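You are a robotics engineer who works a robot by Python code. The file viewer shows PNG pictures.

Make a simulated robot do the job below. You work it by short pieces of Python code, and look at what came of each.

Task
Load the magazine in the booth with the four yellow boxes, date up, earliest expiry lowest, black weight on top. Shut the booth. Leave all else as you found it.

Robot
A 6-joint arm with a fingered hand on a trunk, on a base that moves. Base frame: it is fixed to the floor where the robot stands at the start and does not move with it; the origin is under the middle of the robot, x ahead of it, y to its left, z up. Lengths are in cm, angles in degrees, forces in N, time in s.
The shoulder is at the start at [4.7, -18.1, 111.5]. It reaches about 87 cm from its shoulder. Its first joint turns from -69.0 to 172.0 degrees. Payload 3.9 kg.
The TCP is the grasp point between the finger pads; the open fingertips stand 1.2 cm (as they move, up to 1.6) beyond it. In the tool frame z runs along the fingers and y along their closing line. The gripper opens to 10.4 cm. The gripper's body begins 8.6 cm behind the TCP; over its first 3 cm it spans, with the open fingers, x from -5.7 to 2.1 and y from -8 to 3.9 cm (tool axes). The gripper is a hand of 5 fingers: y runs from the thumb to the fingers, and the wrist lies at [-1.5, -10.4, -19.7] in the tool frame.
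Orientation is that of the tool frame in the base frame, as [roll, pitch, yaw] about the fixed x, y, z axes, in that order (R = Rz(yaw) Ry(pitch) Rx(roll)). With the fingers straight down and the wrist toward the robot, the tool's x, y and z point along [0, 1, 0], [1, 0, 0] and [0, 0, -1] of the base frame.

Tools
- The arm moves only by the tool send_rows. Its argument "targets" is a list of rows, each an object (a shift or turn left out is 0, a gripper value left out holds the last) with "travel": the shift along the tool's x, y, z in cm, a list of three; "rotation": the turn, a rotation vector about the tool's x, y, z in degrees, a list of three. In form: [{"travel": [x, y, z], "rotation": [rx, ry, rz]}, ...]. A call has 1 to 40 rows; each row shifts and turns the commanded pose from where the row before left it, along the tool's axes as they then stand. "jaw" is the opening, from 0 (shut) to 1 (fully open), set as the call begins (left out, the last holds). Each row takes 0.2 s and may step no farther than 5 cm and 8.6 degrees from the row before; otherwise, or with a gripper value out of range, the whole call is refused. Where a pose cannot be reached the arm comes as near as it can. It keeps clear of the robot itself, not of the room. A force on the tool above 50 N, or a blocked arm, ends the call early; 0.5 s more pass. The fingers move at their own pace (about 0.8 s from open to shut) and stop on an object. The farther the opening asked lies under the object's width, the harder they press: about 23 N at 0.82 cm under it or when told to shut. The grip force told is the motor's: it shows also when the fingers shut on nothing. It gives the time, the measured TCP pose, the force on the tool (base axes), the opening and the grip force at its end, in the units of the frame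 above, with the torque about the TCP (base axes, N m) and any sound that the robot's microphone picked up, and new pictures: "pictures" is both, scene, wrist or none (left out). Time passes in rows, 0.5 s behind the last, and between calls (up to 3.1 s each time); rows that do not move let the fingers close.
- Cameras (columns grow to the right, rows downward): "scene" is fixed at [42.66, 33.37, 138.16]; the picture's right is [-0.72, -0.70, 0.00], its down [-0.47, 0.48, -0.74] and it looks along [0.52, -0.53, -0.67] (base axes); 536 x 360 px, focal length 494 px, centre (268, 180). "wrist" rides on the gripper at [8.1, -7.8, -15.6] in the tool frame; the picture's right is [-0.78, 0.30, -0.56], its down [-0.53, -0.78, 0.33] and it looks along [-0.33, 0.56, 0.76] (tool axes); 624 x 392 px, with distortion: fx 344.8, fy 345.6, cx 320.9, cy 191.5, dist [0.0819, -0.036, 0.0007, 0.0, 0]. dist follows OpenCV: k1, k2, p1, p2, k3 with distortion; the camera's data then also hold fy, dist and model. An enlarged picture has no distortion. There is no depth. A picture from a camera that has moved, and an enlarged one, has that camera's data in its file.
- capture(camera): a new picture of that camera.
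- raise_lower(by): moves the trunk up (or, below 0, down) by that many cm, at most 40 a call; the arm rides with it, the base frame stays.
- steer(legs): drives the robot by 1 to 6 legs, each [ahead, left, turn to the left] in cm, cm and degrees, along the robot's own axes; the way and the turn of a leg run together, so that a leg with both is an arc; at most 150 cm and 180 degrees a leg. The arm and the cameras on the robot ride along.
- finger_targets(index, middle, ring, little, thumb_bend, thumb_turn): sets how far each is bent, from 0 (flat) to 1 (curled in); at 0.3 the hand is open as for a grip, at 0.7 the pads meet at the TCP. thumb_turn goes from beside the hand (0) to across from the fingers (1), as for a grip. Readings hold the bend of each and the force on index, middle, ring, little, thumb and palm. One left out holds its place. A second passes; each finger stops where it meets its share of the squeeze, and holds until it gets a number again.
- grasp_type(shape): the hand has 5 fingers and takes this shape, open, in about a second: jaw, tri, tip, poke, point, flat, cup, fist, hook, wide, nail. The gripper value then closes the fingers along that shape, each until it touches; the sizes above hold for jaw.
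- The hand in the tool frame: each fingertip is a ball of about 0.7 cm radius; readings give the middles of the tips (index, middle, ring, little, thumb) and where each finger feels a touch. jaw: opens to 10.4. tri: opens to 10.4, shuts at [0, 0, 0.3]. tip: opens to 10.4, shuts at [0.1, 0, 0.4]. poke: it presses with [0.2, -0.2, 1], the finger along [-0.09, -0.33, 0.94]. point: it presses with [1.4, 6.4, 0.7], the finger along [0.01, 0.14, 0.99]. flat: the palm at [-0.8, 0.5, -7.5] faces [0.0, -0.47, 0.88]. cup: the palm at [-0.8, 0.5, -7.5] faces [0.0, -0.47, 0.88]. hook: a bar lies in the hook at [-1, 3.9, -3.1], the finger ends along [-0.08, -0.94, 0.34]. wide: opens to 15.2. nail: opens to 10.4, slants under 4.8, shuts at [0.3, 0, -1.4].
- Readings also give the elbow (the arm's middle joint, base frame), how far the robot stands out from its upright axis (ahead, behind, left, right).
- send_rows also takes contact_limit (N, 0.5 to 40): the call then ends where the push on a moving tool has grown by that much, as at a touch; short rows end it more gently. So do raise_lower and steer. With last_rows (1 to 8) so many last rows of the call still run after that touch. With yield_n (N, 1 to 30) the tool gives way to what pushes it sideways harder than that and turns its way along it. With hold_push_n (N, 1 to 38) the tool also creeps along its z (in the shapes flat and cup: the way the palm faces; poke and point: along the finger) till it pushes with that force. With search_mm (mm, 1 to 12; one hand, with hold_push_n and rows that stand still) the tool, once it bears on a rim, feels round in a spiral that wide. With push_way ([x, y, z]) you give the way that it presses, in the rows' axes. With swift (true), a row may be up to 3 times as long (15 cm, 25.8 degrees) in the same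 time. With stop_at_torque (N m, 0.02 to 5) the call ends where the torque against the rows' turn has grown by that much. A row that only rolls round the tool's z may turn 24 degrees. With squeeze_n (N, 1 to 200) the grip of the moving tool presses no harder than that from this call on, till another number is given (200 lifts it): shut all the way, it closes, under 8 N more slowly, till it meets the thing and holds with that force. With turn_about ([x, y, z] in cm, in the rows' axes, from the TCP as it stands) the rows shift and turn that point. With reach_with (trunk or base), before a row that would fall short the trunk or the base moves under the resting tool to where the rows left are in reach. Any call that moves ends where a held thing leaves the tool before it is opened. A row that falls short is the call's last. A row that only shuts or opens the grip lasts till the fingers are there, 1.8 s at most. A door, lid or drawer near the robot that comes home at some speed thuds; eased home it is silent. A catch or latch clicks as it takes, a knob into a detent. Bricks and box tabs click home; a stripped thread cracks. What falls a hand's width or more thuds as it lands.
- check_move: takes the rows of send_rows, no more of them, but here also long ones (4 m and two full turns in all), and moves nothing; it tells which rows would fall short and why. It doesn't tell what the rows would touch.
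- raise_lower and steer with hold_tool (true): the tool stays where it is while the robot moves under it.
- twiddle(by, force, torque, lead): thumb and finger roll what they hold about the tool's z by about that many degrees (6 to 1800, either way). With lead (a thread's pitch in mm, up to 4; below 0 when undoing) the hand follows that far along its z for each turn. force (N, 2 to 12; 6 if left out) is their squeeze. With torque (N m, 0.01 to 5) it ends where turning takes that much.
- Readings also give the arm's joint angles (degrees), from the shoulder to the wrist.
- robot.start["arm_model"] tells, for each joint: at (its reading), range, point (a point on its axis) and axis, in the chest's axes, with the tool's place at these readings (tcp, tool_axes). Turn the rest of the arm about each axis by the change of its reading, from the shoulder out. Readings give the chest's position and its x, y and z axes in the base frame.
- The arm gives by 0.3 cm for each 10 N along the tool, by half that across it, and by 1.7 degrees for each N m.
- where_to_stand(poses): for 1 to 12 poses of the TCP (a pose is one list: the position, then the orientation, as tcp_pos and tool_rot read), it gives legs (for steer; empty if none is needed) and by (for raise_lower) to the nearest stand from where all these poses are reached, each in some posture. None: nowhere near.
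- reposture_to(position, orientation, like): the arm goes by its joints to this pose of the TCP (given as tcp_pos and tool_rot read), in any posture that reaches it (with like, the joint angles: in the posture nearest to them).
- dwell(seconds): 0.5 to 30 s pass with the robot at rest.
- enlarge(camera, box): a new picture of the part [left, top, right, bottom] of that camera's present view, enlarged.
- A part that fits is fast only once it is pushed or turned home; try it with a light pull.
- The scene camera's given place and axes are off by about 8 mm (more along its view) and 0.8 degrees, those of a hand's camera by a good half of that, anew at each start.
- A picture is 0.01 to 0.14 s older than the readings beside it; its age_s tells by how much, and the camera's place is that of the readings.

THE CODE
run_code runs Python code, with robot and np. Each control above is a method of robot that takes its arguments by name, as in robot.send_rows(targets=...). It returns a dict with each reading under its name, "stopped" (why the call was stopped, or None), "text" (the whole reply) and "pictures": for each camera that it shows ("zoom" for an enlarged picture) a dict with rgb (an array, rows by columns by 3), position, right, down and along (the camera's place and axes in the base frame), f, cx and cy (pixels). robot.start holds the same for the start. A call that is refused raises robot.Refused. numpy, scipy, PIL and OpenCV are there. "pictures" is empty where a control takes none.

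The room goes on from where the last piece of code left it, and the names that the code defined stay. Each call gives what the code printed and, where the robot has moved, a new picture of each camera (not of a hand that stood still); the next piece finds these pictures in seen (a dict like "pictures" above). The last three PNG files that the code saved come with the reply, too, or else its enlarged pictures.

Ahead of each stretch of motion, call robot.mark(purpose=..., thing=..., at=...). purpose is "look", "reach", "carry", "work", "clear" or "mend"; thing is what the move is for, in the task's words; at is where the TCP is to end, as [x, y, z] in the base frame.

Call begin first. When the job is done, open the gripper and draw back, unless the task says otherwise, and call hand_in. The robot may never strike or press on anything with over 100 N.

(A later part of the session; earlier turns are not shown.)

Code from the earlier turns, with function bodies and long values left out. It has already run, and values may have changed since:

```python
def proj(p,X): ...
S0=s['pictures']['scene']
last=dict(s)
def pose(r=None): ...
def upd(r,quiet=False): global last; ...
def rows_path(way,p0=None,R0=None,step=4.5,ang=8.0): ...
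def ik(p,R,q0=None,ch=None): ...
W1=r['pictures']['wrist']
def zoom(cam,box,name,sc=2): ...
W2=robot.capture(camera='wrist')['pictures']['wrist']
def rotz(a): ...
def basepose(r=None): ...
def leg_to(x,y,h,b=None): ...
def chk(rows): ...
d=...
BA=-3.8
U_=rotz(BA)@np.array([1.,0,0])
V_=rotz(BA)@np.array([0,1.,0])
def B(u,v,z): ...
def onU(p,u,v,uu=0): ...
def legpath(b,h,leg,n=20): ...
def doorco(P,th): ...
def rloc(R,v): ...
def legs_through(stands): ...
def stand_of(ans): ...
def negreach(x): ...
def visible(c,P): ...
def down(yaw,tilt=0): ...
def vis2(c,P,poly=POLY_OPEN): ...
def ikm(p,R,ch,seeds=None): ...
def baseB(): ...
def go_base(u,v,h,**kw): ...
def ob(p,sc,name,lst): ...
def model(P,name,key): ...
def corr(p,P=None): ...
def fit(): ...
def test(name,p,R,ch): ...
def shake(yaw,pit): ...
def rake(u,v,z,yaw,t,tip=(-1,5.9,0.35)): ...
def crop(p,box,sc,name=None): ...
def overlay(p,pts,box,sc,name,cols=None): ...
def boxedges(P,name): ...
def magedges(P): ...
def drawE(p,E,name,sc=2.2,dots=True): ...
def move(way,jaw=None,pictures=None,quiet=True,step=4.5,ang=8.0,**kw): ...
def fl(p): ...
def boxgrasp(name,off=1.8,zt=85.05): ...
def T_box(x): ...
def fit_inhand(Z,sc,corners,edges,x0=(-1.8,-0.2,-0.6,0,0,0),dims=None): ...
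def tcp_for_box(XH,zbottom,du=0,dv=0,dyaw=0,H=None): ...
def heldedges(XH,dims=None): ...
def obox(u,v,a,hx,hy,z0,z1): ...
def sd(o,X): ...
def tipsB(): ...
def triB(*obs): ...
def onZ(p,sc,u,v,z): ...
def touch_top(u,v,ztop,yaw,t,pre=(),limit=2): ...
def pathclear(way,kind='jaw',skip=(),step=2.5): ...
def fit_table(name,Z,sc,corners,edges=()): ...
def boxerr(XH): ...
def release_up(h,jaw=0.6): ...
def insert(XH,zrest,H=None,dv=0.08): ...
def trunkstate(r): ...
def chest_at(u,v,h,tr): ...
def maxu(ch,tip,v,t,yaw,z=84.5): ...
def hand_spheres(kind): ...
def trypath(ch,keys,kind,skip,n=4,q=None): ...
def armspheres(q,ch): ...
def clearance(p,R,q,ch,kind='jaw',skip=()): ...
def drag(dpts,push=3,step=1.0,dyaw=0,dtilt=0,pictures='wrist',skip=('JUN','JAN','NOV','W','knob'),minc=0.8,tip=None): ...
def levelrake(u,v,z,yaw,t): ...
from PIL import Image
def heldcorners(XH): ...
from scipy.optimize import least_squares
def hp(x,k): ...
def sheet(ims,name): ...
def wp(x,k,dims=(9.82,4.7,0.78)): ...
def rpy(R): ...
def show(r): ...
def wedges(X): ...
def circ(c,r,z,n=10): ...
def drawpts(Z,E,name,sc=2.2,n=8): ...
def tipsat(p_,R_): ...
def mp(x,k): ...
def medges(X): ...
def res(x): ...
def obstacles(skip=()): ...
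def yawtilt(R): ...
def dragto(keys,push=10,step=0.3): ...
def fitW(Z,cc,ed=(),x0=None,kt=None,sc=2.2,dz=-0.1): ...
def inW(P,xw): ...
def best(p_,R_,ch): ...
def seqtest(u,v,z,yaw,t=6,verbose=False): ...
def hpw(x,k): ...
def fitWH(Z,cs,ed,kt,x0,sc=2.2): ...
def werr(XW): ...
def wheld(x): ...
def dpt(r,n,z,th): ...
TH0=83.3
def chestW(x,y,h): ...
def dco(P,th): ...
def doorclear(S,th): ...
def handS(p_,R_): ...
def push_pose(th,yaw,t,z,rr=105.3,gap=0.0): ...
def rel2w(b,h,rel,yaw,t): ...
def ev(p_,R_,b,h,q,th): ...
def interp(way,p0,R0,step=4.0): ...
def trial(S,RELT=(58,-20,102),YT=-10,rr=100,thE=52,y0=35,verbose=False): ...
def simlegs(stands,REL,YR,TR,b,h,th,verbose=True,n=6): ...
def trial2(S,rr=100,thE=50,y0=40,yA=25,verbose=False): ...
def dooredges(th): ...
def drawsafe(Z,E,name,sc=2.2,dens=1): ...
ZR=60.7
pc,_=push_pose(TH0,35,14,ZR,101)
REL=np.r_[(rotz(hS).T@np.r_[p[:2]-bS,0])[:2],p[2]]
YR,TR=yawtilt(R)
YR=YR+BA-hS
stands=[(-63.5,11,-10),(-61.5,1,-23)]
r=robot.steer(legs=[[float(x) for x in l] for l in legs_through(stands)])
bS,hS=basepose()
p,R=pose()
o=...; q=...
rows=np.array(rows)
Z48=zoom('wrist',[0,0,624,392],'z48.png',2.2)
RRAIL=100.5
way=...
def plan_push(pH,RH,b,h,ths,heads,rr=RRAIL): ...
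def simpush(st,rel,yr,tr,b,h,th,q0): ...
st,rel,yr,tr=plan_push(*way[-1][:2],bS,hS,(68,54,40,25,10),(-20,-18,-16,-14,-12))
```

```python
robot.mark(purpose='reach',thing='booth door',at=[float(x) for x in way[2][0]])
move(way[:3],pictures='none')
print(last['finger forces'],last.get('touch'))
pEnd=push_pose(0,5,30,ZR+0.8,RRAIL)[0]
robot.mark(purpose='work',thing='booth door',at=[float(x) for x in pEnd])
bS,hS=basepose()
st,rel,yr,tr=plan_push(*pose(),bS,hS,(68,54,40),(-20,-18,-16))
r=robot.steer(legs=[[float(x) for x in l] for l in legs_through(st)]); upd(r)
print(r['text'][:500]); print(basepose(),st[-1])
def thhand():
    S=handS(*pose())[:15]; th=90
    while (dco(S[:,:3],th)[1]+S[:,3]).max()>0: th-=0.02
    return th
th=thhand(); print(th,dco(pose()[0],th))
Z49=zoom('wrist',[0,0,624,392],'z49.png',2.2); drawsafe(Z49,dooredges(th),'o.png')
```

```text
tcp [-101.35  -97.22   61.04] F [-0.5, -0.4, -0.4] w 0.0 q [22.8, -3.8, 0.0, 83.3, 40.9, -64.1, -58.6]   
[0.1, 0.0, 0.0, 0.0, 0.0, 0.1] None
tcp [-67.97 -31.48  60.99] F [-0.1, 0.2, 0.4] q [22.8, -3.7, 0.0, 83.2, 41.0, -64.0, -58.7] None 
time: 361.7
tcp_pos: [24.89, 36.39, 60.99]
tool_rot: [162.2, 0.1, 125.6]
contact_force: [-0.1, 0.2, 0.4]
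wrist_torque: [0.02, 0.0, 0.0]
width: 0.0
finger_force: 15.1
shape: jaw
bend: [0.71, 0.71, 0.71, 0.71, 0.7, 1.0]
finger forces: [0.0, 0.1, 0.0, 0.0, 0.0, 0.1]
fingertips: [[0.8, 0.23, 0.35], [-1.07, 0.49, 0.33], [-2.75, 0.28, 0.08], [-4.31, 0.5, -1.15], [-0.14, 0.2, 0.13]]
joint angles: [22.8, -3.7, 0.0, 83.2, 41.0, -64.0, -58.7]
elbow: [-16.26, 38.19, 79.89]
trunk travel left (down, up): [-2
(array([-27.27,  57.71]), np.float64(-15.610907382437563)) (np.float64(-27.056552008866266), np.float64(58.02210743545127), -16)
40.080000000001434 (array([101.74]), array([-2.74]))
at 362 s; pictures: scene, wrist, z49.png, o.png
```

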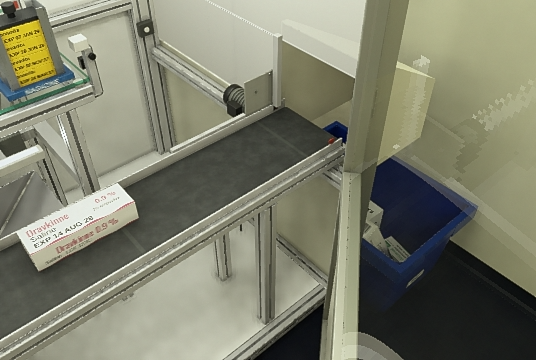

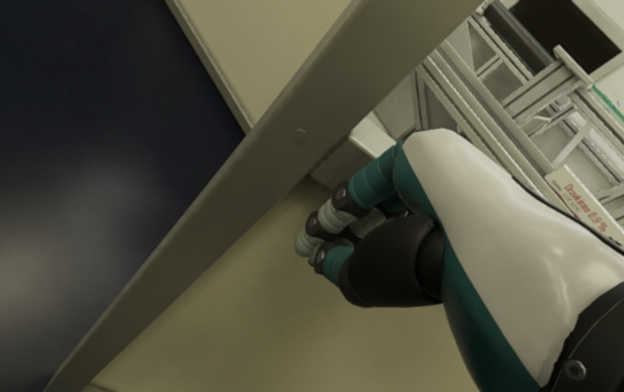

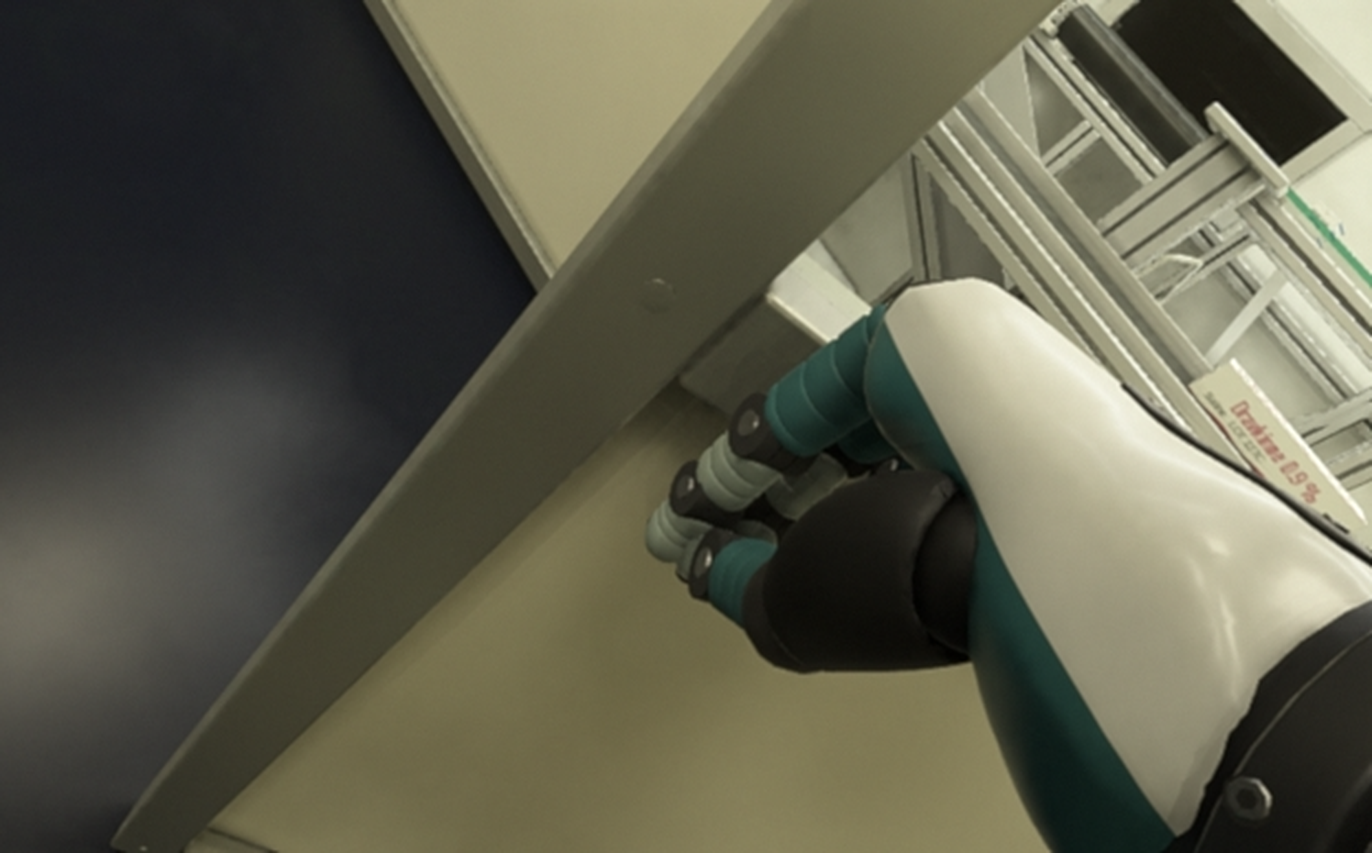

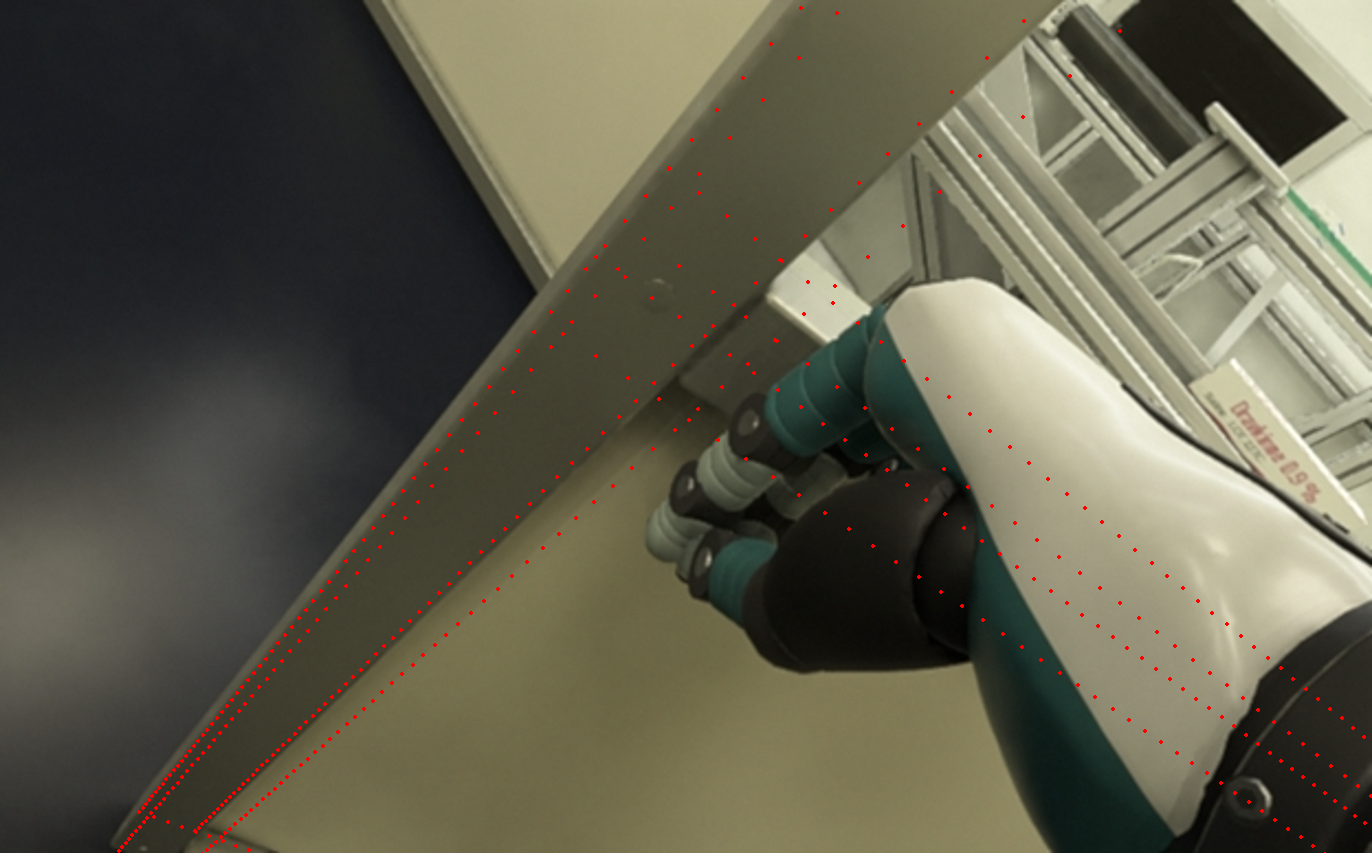

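```python
bS,hS=basepose()
st,rel,yr,tr=plan_push(*pose(),bS,hS,(25,10.5),(-15,-15),rr=99.5)
print(simpush(st,rel,yr,tr,bS,hS,40,np.array(last['joint angles'])).round(1)[[0,3,-1]])
# the arm's last push, tested from the last stand
q=np.array(last['joint angles'])
for th_,yw,t_ in ((10.5,yr-15,tr),(5,18,24),(0,6,30),(-1,6,30)):
    o=ev(*push_pose(th_,yw,t_,ZR+0.3+(t_-18)*0.05,99.5),np.array(st[-1][:2]),st[-1][2],q,th_); q=o[0]; print(th_,q.round(0),np.round(o[1:],1))
assert o[1]<0.05
r=robot.steer(legs=[[float(x) for x in l] for l in legs_through(st)]); upd(r)
print(basepose(),st[-1], r['finger forces'])
th=thhand(); print(th,dco(pose()[0],th))
Z50=zoom('wrist',[0,0,624,392],'z50.png',2.2); drawsafe(Z50,dooredges(th),'o.png')
```

```text
[[-21.7  60.8 -15.5  36.3  10.   98.3   2.9  11.5  21. ]
 [ -4.9  70.  -15.   25.   13.   97.2   3.4  11.9  23.1]
 [ 19.3  76.6 -15.   10.2  13.   97.7   3.6  11.9  25.6]]
10.5 [ 23.  -3.   0.  82.  42. -64. -59.] [ 0.  11.4 -0.5 -0.  26.8]
5 [ 34. -11.   0.  61.  33. -38. -50.] [ 0.  14.   0.1 -0.  36.7]
0 [ 59. -11.   0.  18.  69.  -9. -80.] [ 1.  15.3  0.6 -0.  46. ]
-1 [ 60. -11.   0.  17.  68.  -8. -79.] [ 2.5 16.6  0.6  0.  47.9]
Traceback (most recent call last):
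  File "code161", line 8, in <module>
    assert o[1]<0.05
           ^^^^^^^^^
AssertionError
at 362 s; pictures: none, as the robot has not moved
```

```python
for thE,hE in ((7,-15),(6,-15),(7,-10)):
    st,rel,yr,tr=plan_push(*pose(),bS,hS,(23,thE),((hS+hE)/2,hE),rr=99.5)
    for yw,t_ in ((10,20),(15,24),(20,20)):
        q=np.array(last['joint angles']); oo=[]
        for s_ in (0.5,1.0):
            o=ev(*push_pose(thE+(-0.8-thE)*s_,(yr+hE)*(1-s_)+yw*s_,tr+(t_-tr)*s_,ZR+0.3,99.5),np.array(st[-1][:2]),st[-1][2],q,thE+(-0.8-thE)*s_); q=o[0]
        print(thE,hE,yw,t_,q.round(0),np.round(o[1:],1))
```

```text
7 -15 10 20 [ 45. -13.   0.  42.  19. -27. -35.] [ 0.  13.8  0.  -0.  41.6]
7 -15 15 24 [ 45. -11.   0.  44.  35. -29. -52.] [ 0.  13.9  0.  -0.  41.6]
7 -15 20 20 [ 48.  -9.   0.  40.  36. -34. -54.] [ 0.  12.5 -0.3 -0.  41.6]
6 -15 10 20 [ 40. -13.   0.  51.  17. -30. -34.] [ 0.  13.8  0.  -0.  40. ]
6 -15 15 24 [ 39. -11.   0.  52.  32. -32. -49.] [ 0.  14.1  0.  -0.  40. ]
6 -15 20 20 [ 42. -10.   0.  50.  33. -38. -51.] [ 0.  12.8 -0.3 -0.  40. ]
7 -10 10 20 [ 45. -14.   0.  41.  10. -23. -25.] [ 0.  14.4  0.  -0.  42.6]
7 -10 15 24 [ 44. -11.   0.  44.  28. -25. -43.] [ 0.  14.4  0.  -0.  42.6]
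7 -10 20 20 [ 47. -10.   0.  42.  30. -31. -46.] [ 0.  13.1 -0.3 -0.  42.6]
at 362 s; pictures: none, as the robot has not moved
```

```python
st,rel,yr,tr=plan_push(*pose(),bS,hS,(23,7),(-14.5,-13.5),rr=99.5)
r=robot.steer(legs=[[float(x) for x in l] for l in legs_through(st)]); upd(r)
print(basepose(),st[-1], r['finger forces'])
th=thhand(); print(th,dco(pose()[0],th))
Z50=zoom('wrist',[0,0,624,392],'z50.png',2.2); drawsafe(Z50,dooredges(th),'o.png')
```

```text
tcp [-16.52  -8.48  61.03] F [-0.6, -0.4, 0.5] q [22.8, -3.7, 0.0, 83.3, 41.0, -64.1, -58.7] None 
(array([24.93, 75.68]), np.float64(-13.620751780223626)) (np.float64(24.786648075752908), np.float64(75.73924833226133), -13.5) [0.0, 0.1, 0.0, 0.0, 0.0, 0.1]
6.640000000000711 (array([100.28]), array([-4.59]))
at 384 s; pictures: scene, wrist, z50.png, o.png
```

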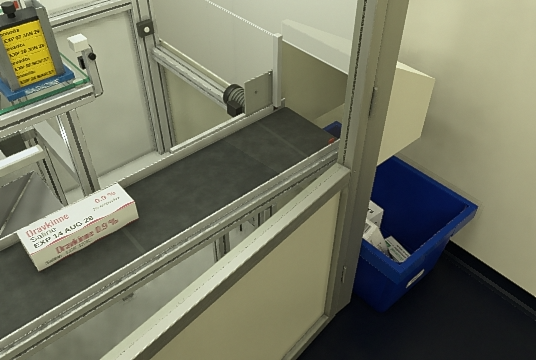

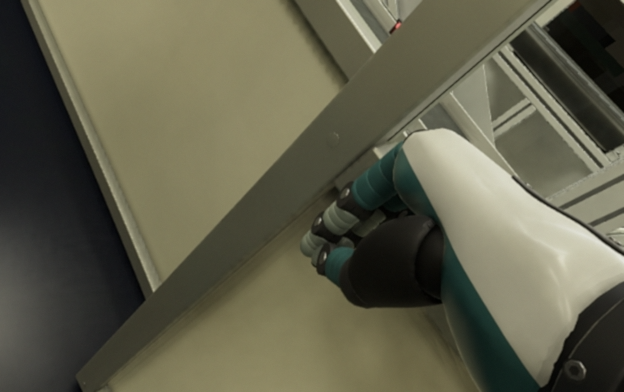

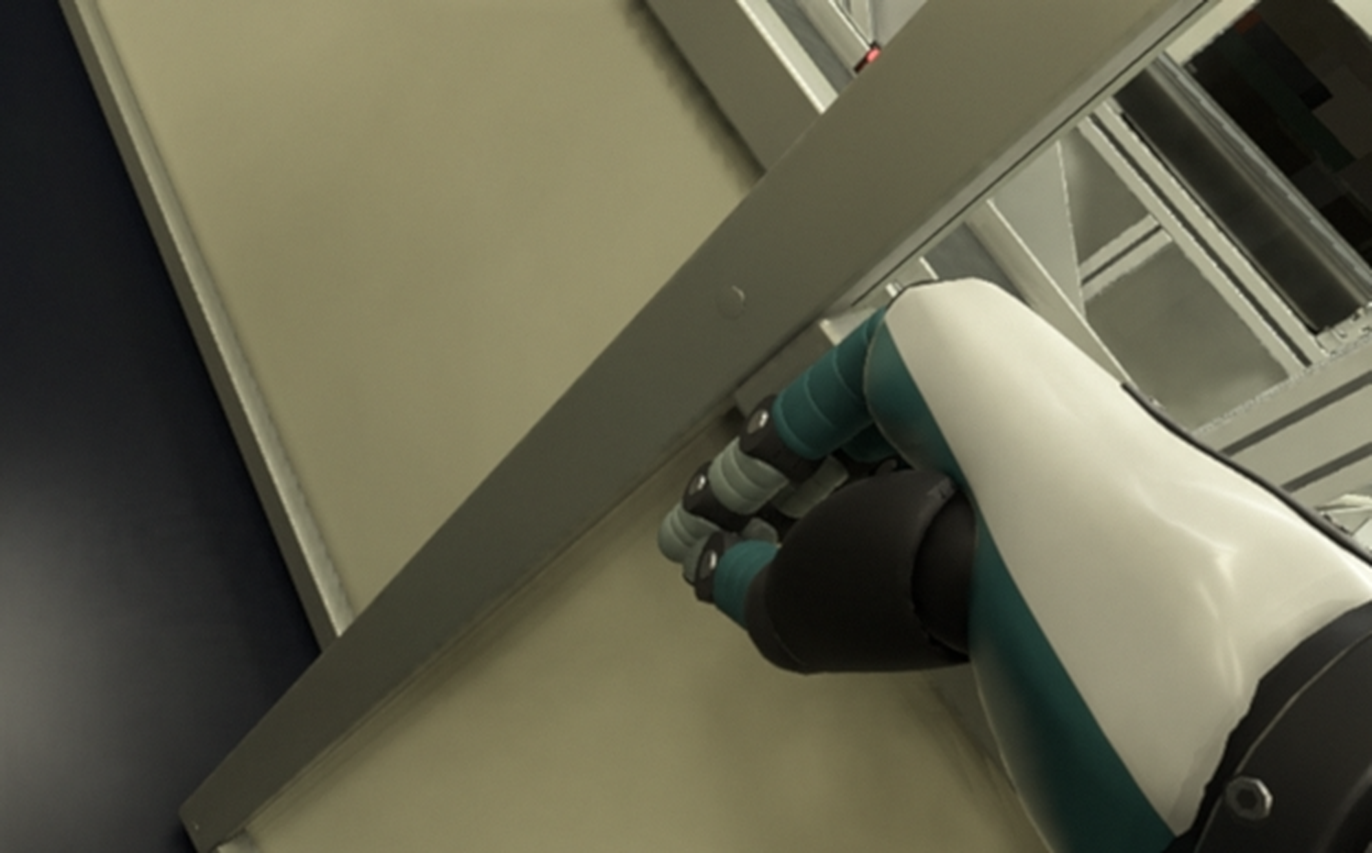

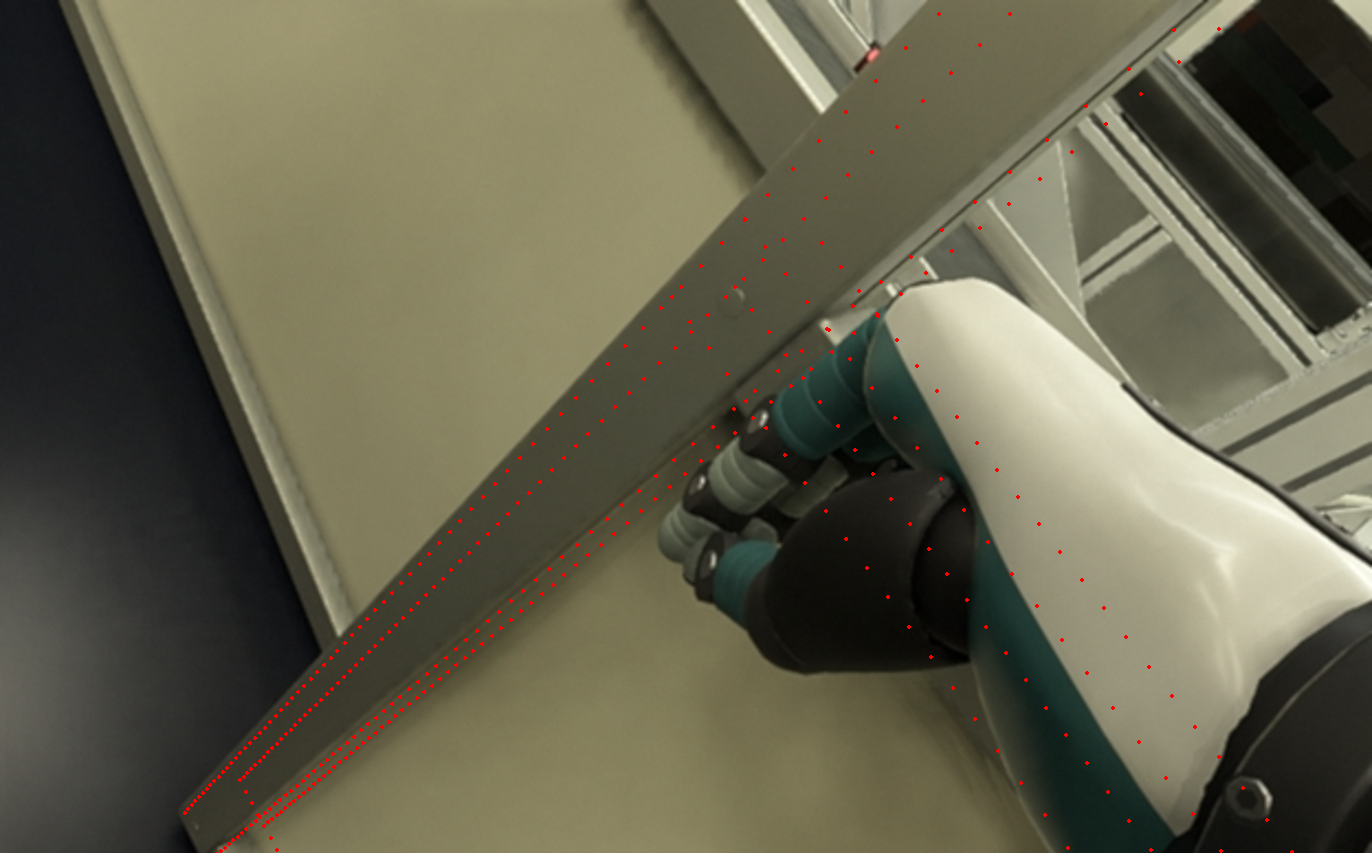

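```python
way=[push_pose(3.5,20,20,ZR+0.35,99.5)+(0.5,),push_pose(0.8,6,22,ZR+0.4,99.5)+(0.5,),push_pose(-0.9,6,22,ZR+0.4,99.5)+(0.2,)]
rows=rows_path(way); print(len(rows))
robot.mark(purpose='work',thing='booth door',at=[float(x) for x in push_pose(0,6,22,ZR+0.4,99.5)[0]])
if len(rows)>40:
    way=[w[:2]+(s_,) for w,s_ in zip(way,(0.7,0.7,0.22))]; print(len(rows_path(way)))
move(way,contact_limit=8,pictures='both')
print(last['text'][:800]); print(last.get('sound'))
th=thhand(); print(th,dco(pose()[0],th))
Z51=zoom('wrist',[100,0,520,280],'z51.png',2.2); drawsafe(Z51,dooredges(0),'o.png')
```

```text
40
would fall short: row 19, 20, 21, 22, 23, 24, 25 (row 19: the arm would meet the robot's body; short by 0.5 cm and 1.0 degrees; another posture of the arm reaches the last pose; with reach_with the robot looks for a place from which the rows are in reach)
Traceback (most recent call last):
  File "code164", line 6, in <module>
    move(way,contact_limit=8,pictures='both')
    ~~~~^^^^^^^^^^^^^^^^^^^^^^^^^^^^^^^^^^^^^
  File "code56", line 25, in move
    if not chk(rows): raise RuntimeError('out of reach')
                      ^^^^^^^^^^^^^^^^^^^^^^^^^^^^^^^^^^
RuntimeError: out of reach
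at 384 s; pictures: scene, wrist
```

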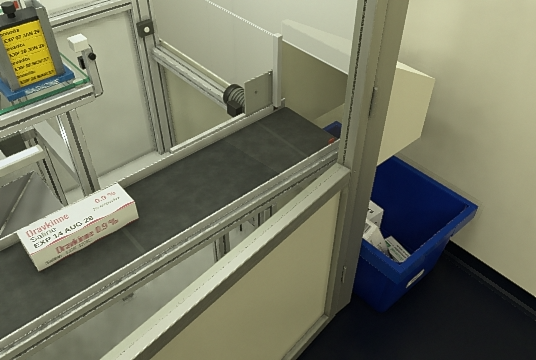

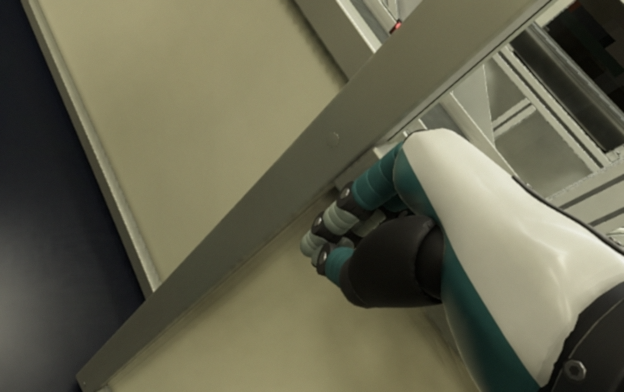

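```python
way=[push_pose(3.5,25,19,ZR+0.3,99)+(0.6,),push_pose(0.8,14,20,ZR+0.3,98.5)+(0.6,),push_pose(-0.9,14,20,ZR+0.3,98.5)+(0.2,)]
print(len(rows_path(way)))
move(way,contact_limit=8,pictures='both')
print(last['text'][:800]); print(last.get('sound'))
th=thhand(); print(th,dco(pose()[0],th))
Z51=zoom('wrist',[100,0,520,280],'z51.png',2.2); drawsafe(Z51,dooredges(0),'o.png')
```

```text
35
tcp [-3.33 -7.23 60.91] F [-1.9, 0.5, -0.2] w 0.0 q [41.2, -12.0, 0.0, 50.2, 21.8, -32.2, -38.9] stopped in row 32: the force on the tool changed by as much as was asked; the commanded pose now lies on the row's line, as far along as the tool got  ('touch', [None, [-1.4, 4.31, -2.76], None, None, None])
time: 391.8
tcp_pos: [91.0, 56.31, 60.91]
tool_rot: [159.9, 0.1, 103.7]
contact_force: [-1.9, 0.5, -0.2]
wrist_torque: [-0.01, -0.08, -0.02]
width: 0.0
finger_force: 15.9
shape: jaw
bend: [0.7, 0.7, 0.71, 0.71, 0.7, 1.0]
finger forces: [0.1, 2.6, 0.0, 0.1, 0.0, 0.1]
fingertips: [[0.62, 0.4, 0.41], [-1.08, 0.6, 0.43], [-2.75, 0.28, 0.08], [-4.31, 0.5, -1.15], [-0.3, 0.15, 0.16]]
touch: [-, [-1.4, 4.31, -2.76], -, -, -]
joint angles: [41.2, -12.0, 0.0, 50.2, 21.8, -32.2, -38.9]
elbow: [46.53, 58.85, 85.42]
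joints allow a turn about the tool's z of: [10.0, -30.0]
trunk travel left (down, up): [-22.2, 23.5]
robot x, y, heading: [24.92, 75.68, -13.8]
stands out: [73.0, 30.8, 28.6, 28.7]
chest position: [25.74, 75.34, 111.58]
chest axes: [[0.9614, -0.2327, -0.1468], [0.2354, 0.9719, 0.0013], [0.
None
-0.25999999999923584 (array([100.32]), array([-3.41]))
at 392 s; pictures: scene, wrist, z51.png, o.png
```

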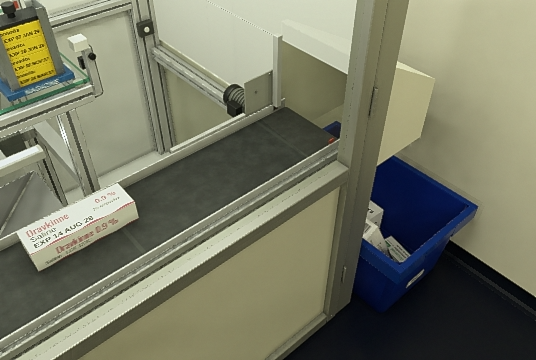

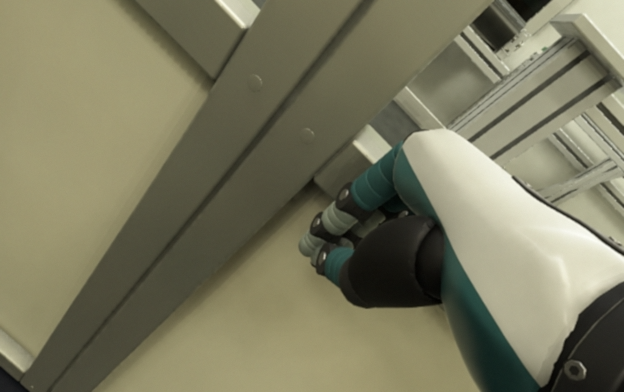

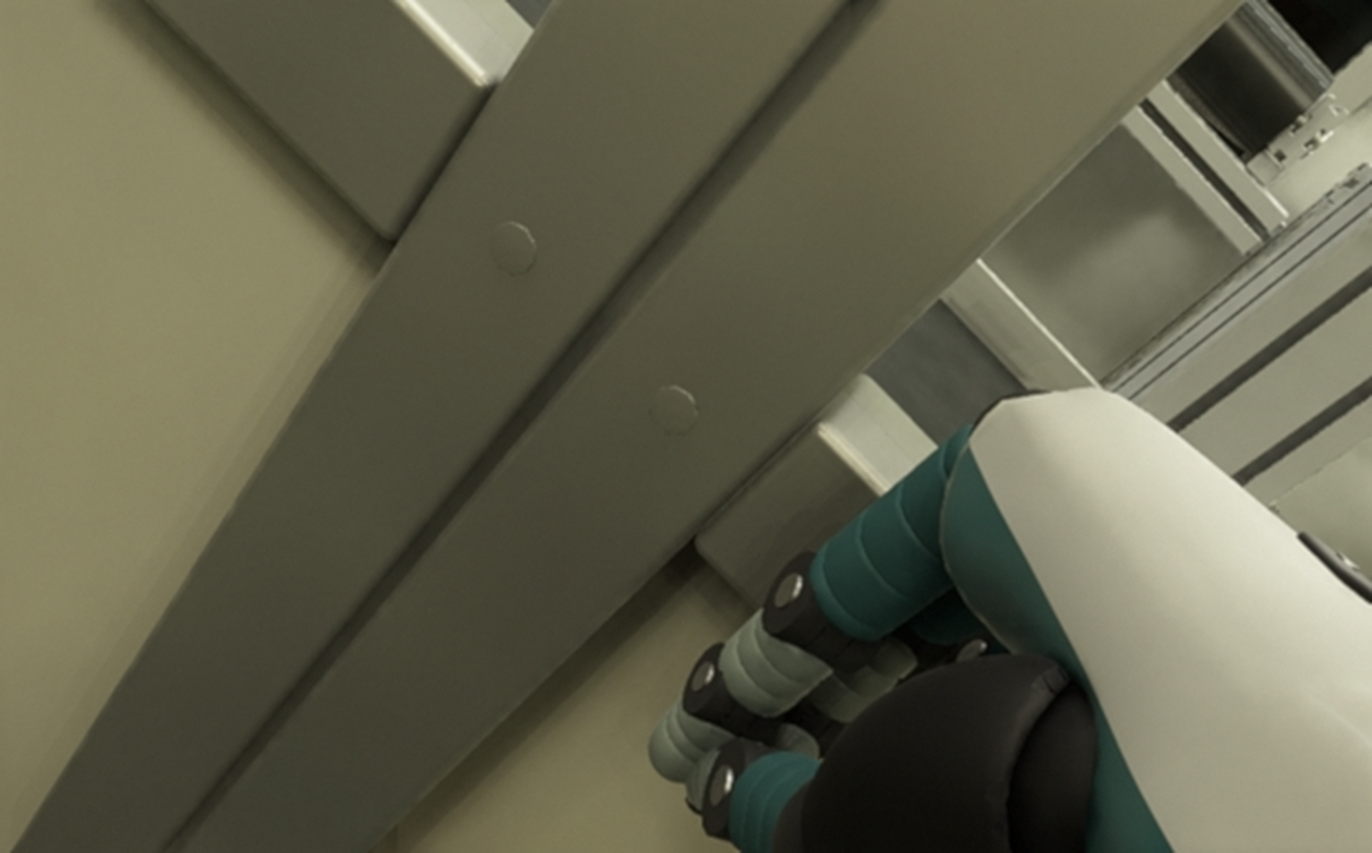

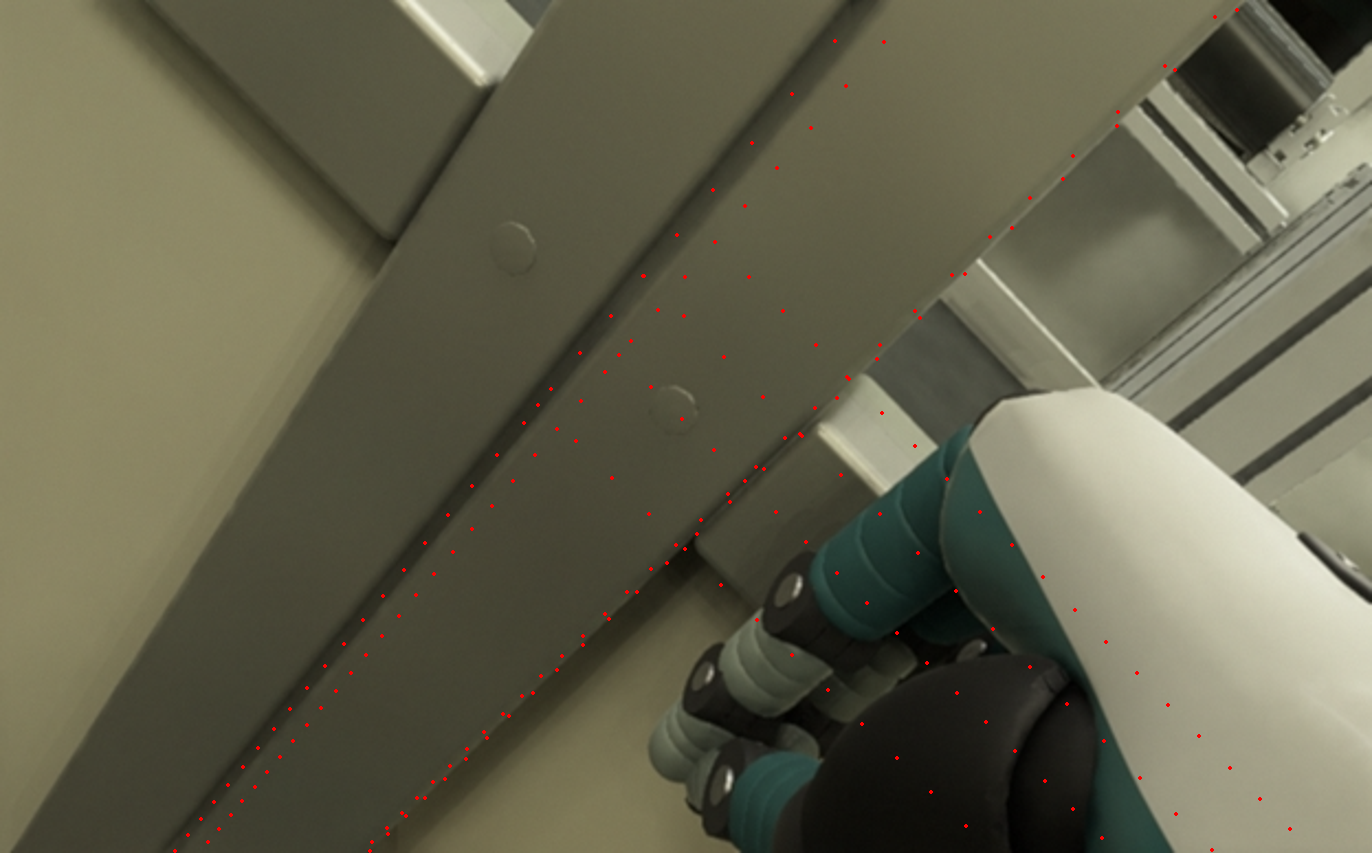

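```python
p,R=pose()
pb=p-14*U_-3*V_+np.array([0,0,2.0]); Rb_=down(20,16)
robot.mark(purpose='clear',thing='booth door',at=[float(x) for x in pb])
move([(p-5.5*U_-0.8*V_+np.array([0,0,0.5]),down(17,18),2.8)],pictures='none') if False else None
rows=rows_path([(p-6*U_-1*V_+np.array([0,0,0.6]),down(17,18),3.0),(pb,Rb_,3.0)])
print(chk(rows))
move([(p-6*U_-1*V_+np.array([0,0,0.6]),down(17,18),3.0),(pb,Rb_,3.0)],jaw=1.0,pictures='both')
print(last['width'],last['finger forces'],last.get('sound'))
Z52=zoom('wrist',[150,0,520,240],'z52.png',2.2)
Sn=robot.capture(camera='scene')['pictures']['scene']['rgb']
S0rgb=np.asarray(S0['rgb'] if 'rgb' in S0 else S0['pictures']['scene']['rgb'])
d=np.abs(np.asarray(Sn).astype(int)-S0rgb.astype(int)).max(2).clip(0,85)*3
Image.fromarray(np.vstack([np.hstack([S0rgb,np.asarray(Sn)]),np.hstack([np.stack([d]*3,2).astype(np.uint8),np.zeros_like(S0rgb)])])).save('cmp.png')
def onU(Z,px,u,sc=2.2):
    pz_=corr(Z)
    s=least_squares(lambda x: np.ravel(proj(pz_,B(u,x[0],x[1])))*sc-np.array(px),[0,64]); return s.x.round(2)
print('caps',onU(Z51,(513,248),0),onU(Z51,(674,410),0))
```

```text
would fall short: row 6 (row 6: the arm would meet the robot's body; short by 2.8 cm and 1.0 degrees; another posture of the arm reaches the last pose; with reach_with the robot looks for a place from which the rows are in reach)
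False
would fall short: row 6 (row 6: the arm would meet the robot's body; short by 2.8 cm and 1.0 degrees; another posture of the arm reaches the last pose; with reach_with the robot looks for a place from which the rows are in reach)
Traceback (most recent call last):
  File "code166", line 7, in <module>
    move([(p-6*U_-1*V_+np.array([0,0,0.6]),down(17,18),3.0),(pb,Rb_,3.0)],jaw=1.0,pictures='both')
    ~~~~^^^^^^^^^^^^^^^^^^^^^^^^^^^^^^^^^^^^^^^^^^^^^^^^^^^^^^^^^^^^^^^^^^^^^^^^^^^^^^^^^^^^^^^^^^
  File "code56", line 25, in move
    if not chk(rows): raise RuntimeError('out of reach')
                      ^^^^^^^^^^^^^^^^^^^^^^^^^^^^^^^^^^
RuntimeError: out of reach
at 392 s; pictures: scene, wrist
```

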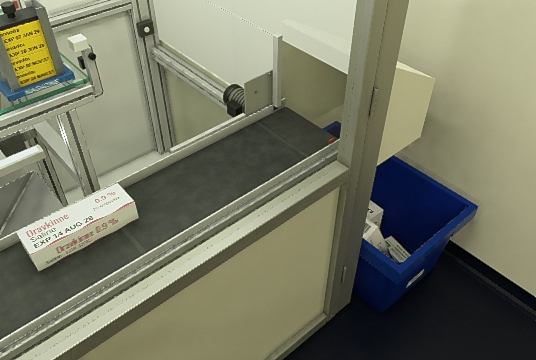

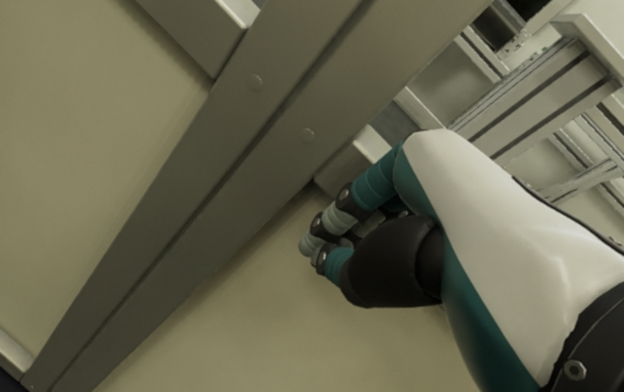

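```python
p,R=pose()
pa=p-5*U_-2.5*V_+np.array([0,0,0.5]); pb=p-19*U_-11*V_+np.array([0,0,2.0]); Ra_=down(17,19); Rb_=down(24,15)
assert chk(rows_path([(pa,Ra_,3.0),(pb,Rb_,3.5)]))
robot.mark(purpose='clear',thing='booth door',at=[float(x) for x in pb])
move([(pa,Ra_,3.0)],pictures='none')
move([(pb,Rb_,3.5)],jaw=1.0,pictures='both')
print(last['width'],last['finger forces'],last.get('sound')); print(tipsB())
Z52=zoom('wrist',[150,0,520,240],'z52.png',2.2)
Sn=robot.capture(camera='scene')['pictures']['scene']['rgb']
S0rgb=np.asarray(S0['rgb'] if 'rgb' in S0 else S0['pictures']['scene']['rgb'])
d=np.abs(np.asarray(Sn).astype(int)-S0rgb.astype(int)).max(2).clip(0,85)*3
Image.fromarray(np.vstack([np.hstack([S0rgb,np.asarray(Sn)]),np.hstack([np.stack([d]*3,2).astype(np.uint8),np.zeros_like(S0rgb)])])).save('cmp.png')
def onU(Z,px,u,sc=2.2):
    pz_=corr(Z)
    s=least_squares(lambda x: np.ravel(proj(pz_,B(u,x[0],x[1])))*sc-np.array(px),[0,64]); return s.x.round(2)
print('caps',onU(Z51,(513,248),0),onU(Z51,(674,410),0))
```

```text
would fall short: row 5, 6, 7 (row 5: the arm would meet the robot's body; short by 1.7 cm and 1.0 degrees; another posture of the arm reaches the last pose; with reach_with the robot looks for a place from which the rows are in reach)
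Traceback (most recent call last):
  File "code167", line 3, in <module>
    assert chk(rows_path([(pa,Ra_,3.0),(pb,Rb_,3.5)]))
           ~~~^^^^^^^^^^^^^^^^^^^^^^^^^^^^^^^^^^^^^^^^
AssertionError
at 392 s; pictures: scene, wrist
```

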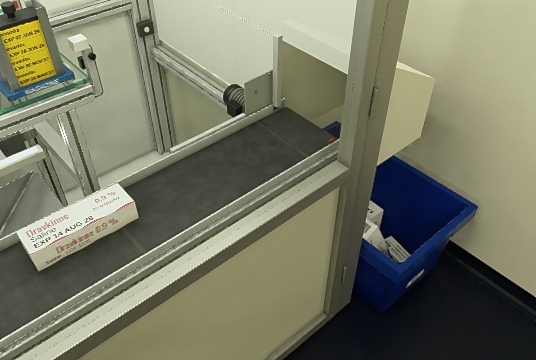

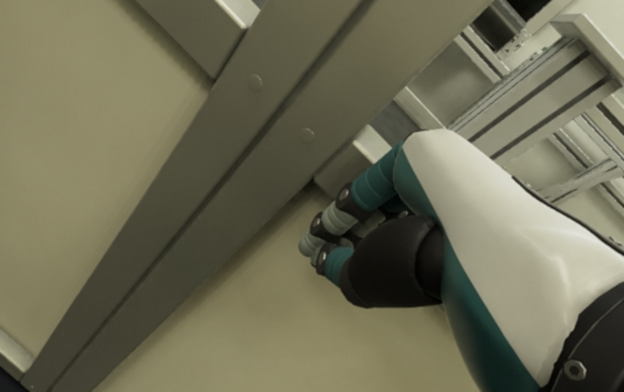

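```python
p,R=pose(); found=None
for dv,yw in ((-8,35),(-12,35),(-16,32),(-18,38)):
    pa=p-5*U_+0.3*dv*V_+np.array([0,0,0.5]); pb=p-19*U_+dv*V_+np.array([0,0,2.0]); Ra_=down(14+(yw-14)*0.35,19); Rb_=down(yw,15)
    if chk(rows_path([(pa,Ra_,3.0),(pb,Rb_,3.5)])): found=(dv,yw); break
print(found); assert found
robot.mark(purpose='clear',thing='booth door',at=[float(x) for x in pb])
move([(pa,Ra_,3.0)],pictures='none')
move([(pb,Rb_,3.5)],jaw=1.0,pictures='both')
print(last['width'],last['finger forces'],last.get('sound')); print(tipsB())
Z52=zoom('wrist',[150,0,520,240],'z52.png',2.2)
Sn=robot.capture(camera='scene')['pictures']['scene']['rgb']
S0rgb=np.asarray(S0['rgb'] if 'rgb' in S0 else S0['pictures']['scene']['rgb'])
d=np.abs(np.asarray(Sn).astype(int)-S0rgb.astype(int)).max(2).clip(0,85)*3
Image.fromarray(np.vstack([np.hstack([S0rgb,np.asarray(Sn)]),np.hstack([np.stack([d]*3,2).astype(np.uint8),np.zeros_like(S0rgb)])])).save('cmp.png')
def onU(Z,px,u,sc=2.2):
    pz_=corr(Z)
    s=least_squares(lambda x: np.ravel(proj(pz_,B(u,x[0],x[1])))*sc-np.array(px),[0,64]); return s.x.round(2)
print('caps',onU(Z51,(513,248),0),onU(Z51,(674,410),0))
```

```text
(-8, 35)
tcp [-8.26 -9.54 61.62] F [0.6, -0.5, 0.2] w 0.0 q [32.8, -7.5, 0.0, 67.6, 30.1, -47.4, -46.6]   
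tcp [-22.42 -15.14  62.92] F [0.5, 0.4, -0.3] w 9.83 q [14.6, 6.5, 0.0, 97.8, 45.5, -68.6, -50.6]   
9.83 [0.1, 0.0, 0.0, 0.1, 0.0, 0.0] None
[[-18.48 -10.96  64.09]
 [-17.23 -12.36  64.03]
 [-16.17 -13.57  64.49]
 [-16.04 -15.53  65.98]
 [-26.92 -18.78  61.24]]
caps [ 2.23 63.95] [-2.06 63.94]
at 394 s; pictures: scene, wrist, z52.png, cmp.png
```

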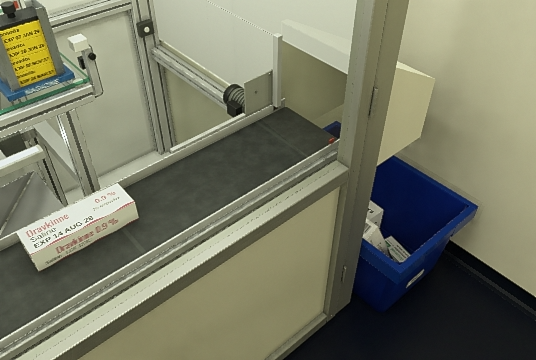

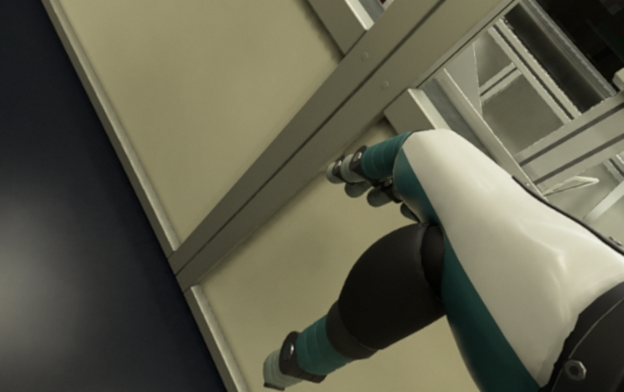

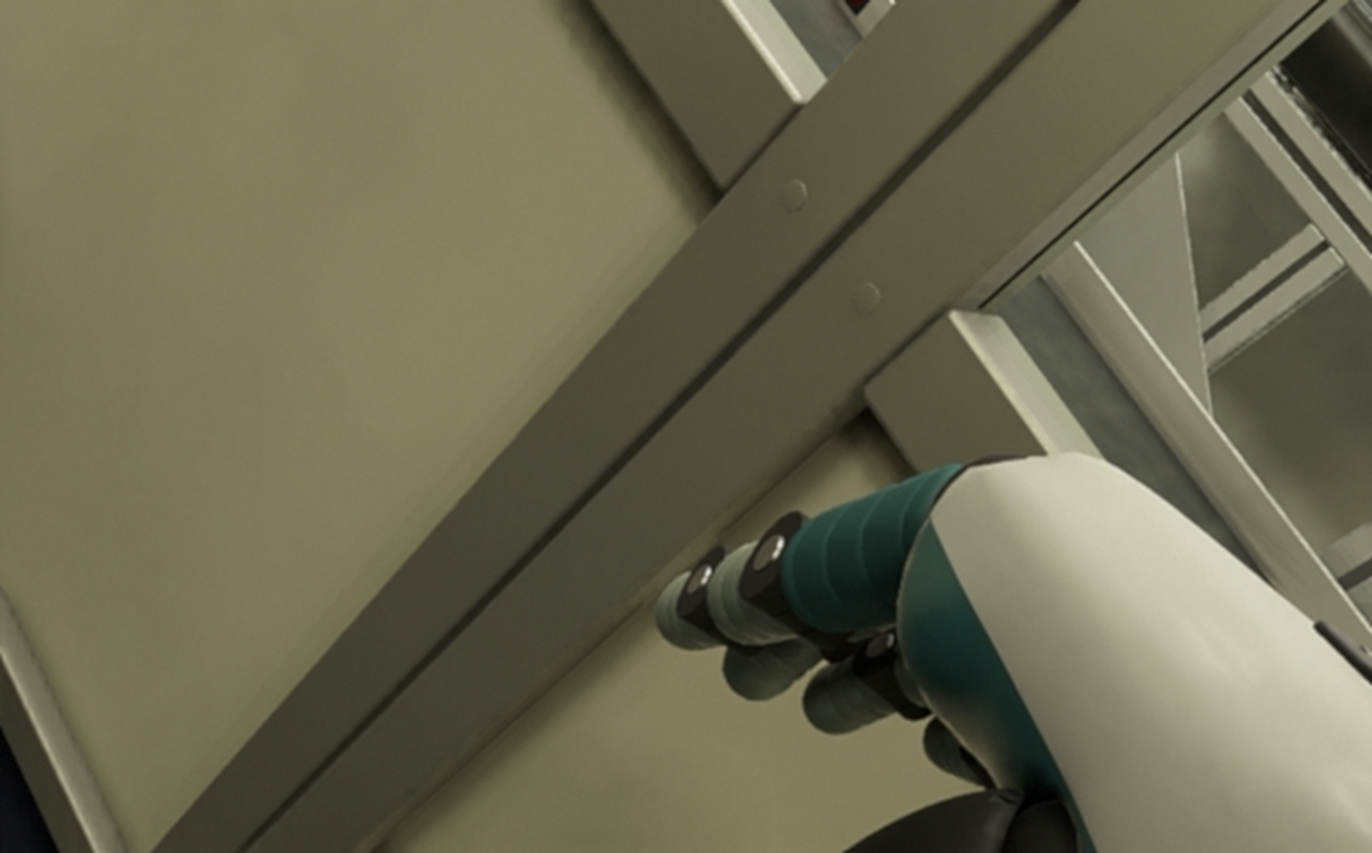

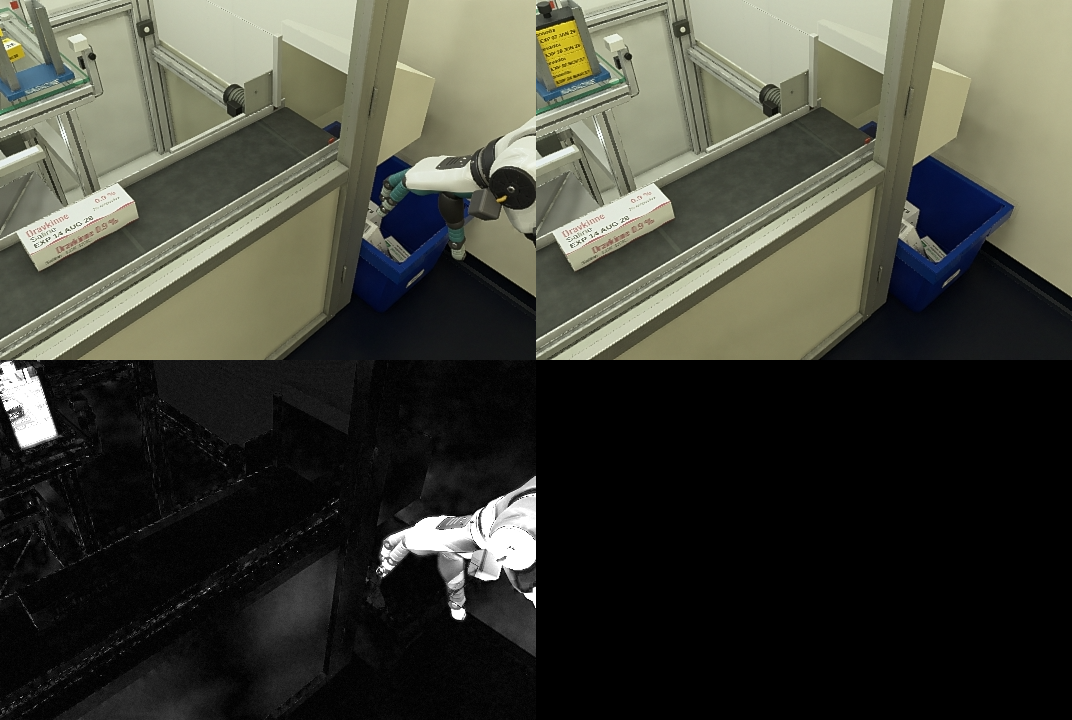

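```python
a=np.asarray(W1['rgb'] if 'rgb' in W1 else W1['pictures']['wrist']['rgb']); b=np.asarray(W2['rgb'] if 'rgb' in W2 else W2['pictures']['wrist']['rgb'])
Image.fromarray(np.hstack([np.asarray(Image.fromarray(a[150:330,0:160]).resize((640,720),Image.BICUBIC)),np.asarray(Image.fromarray(b[60:240,270:430]).resize((640,720),Image.BICUBIC))])).save('panel.png')
ZS=zoom('scene',[0,0,130,110],'zs.png',2.0)
print('caps now',onU(Z52,(793,195),0),onU(Z52,(865,297),0))
```

```text
caps now [ 2.13 64.  ] [-2.1  63.98]
at 394 s; pictures: panel.png, zs.png
```

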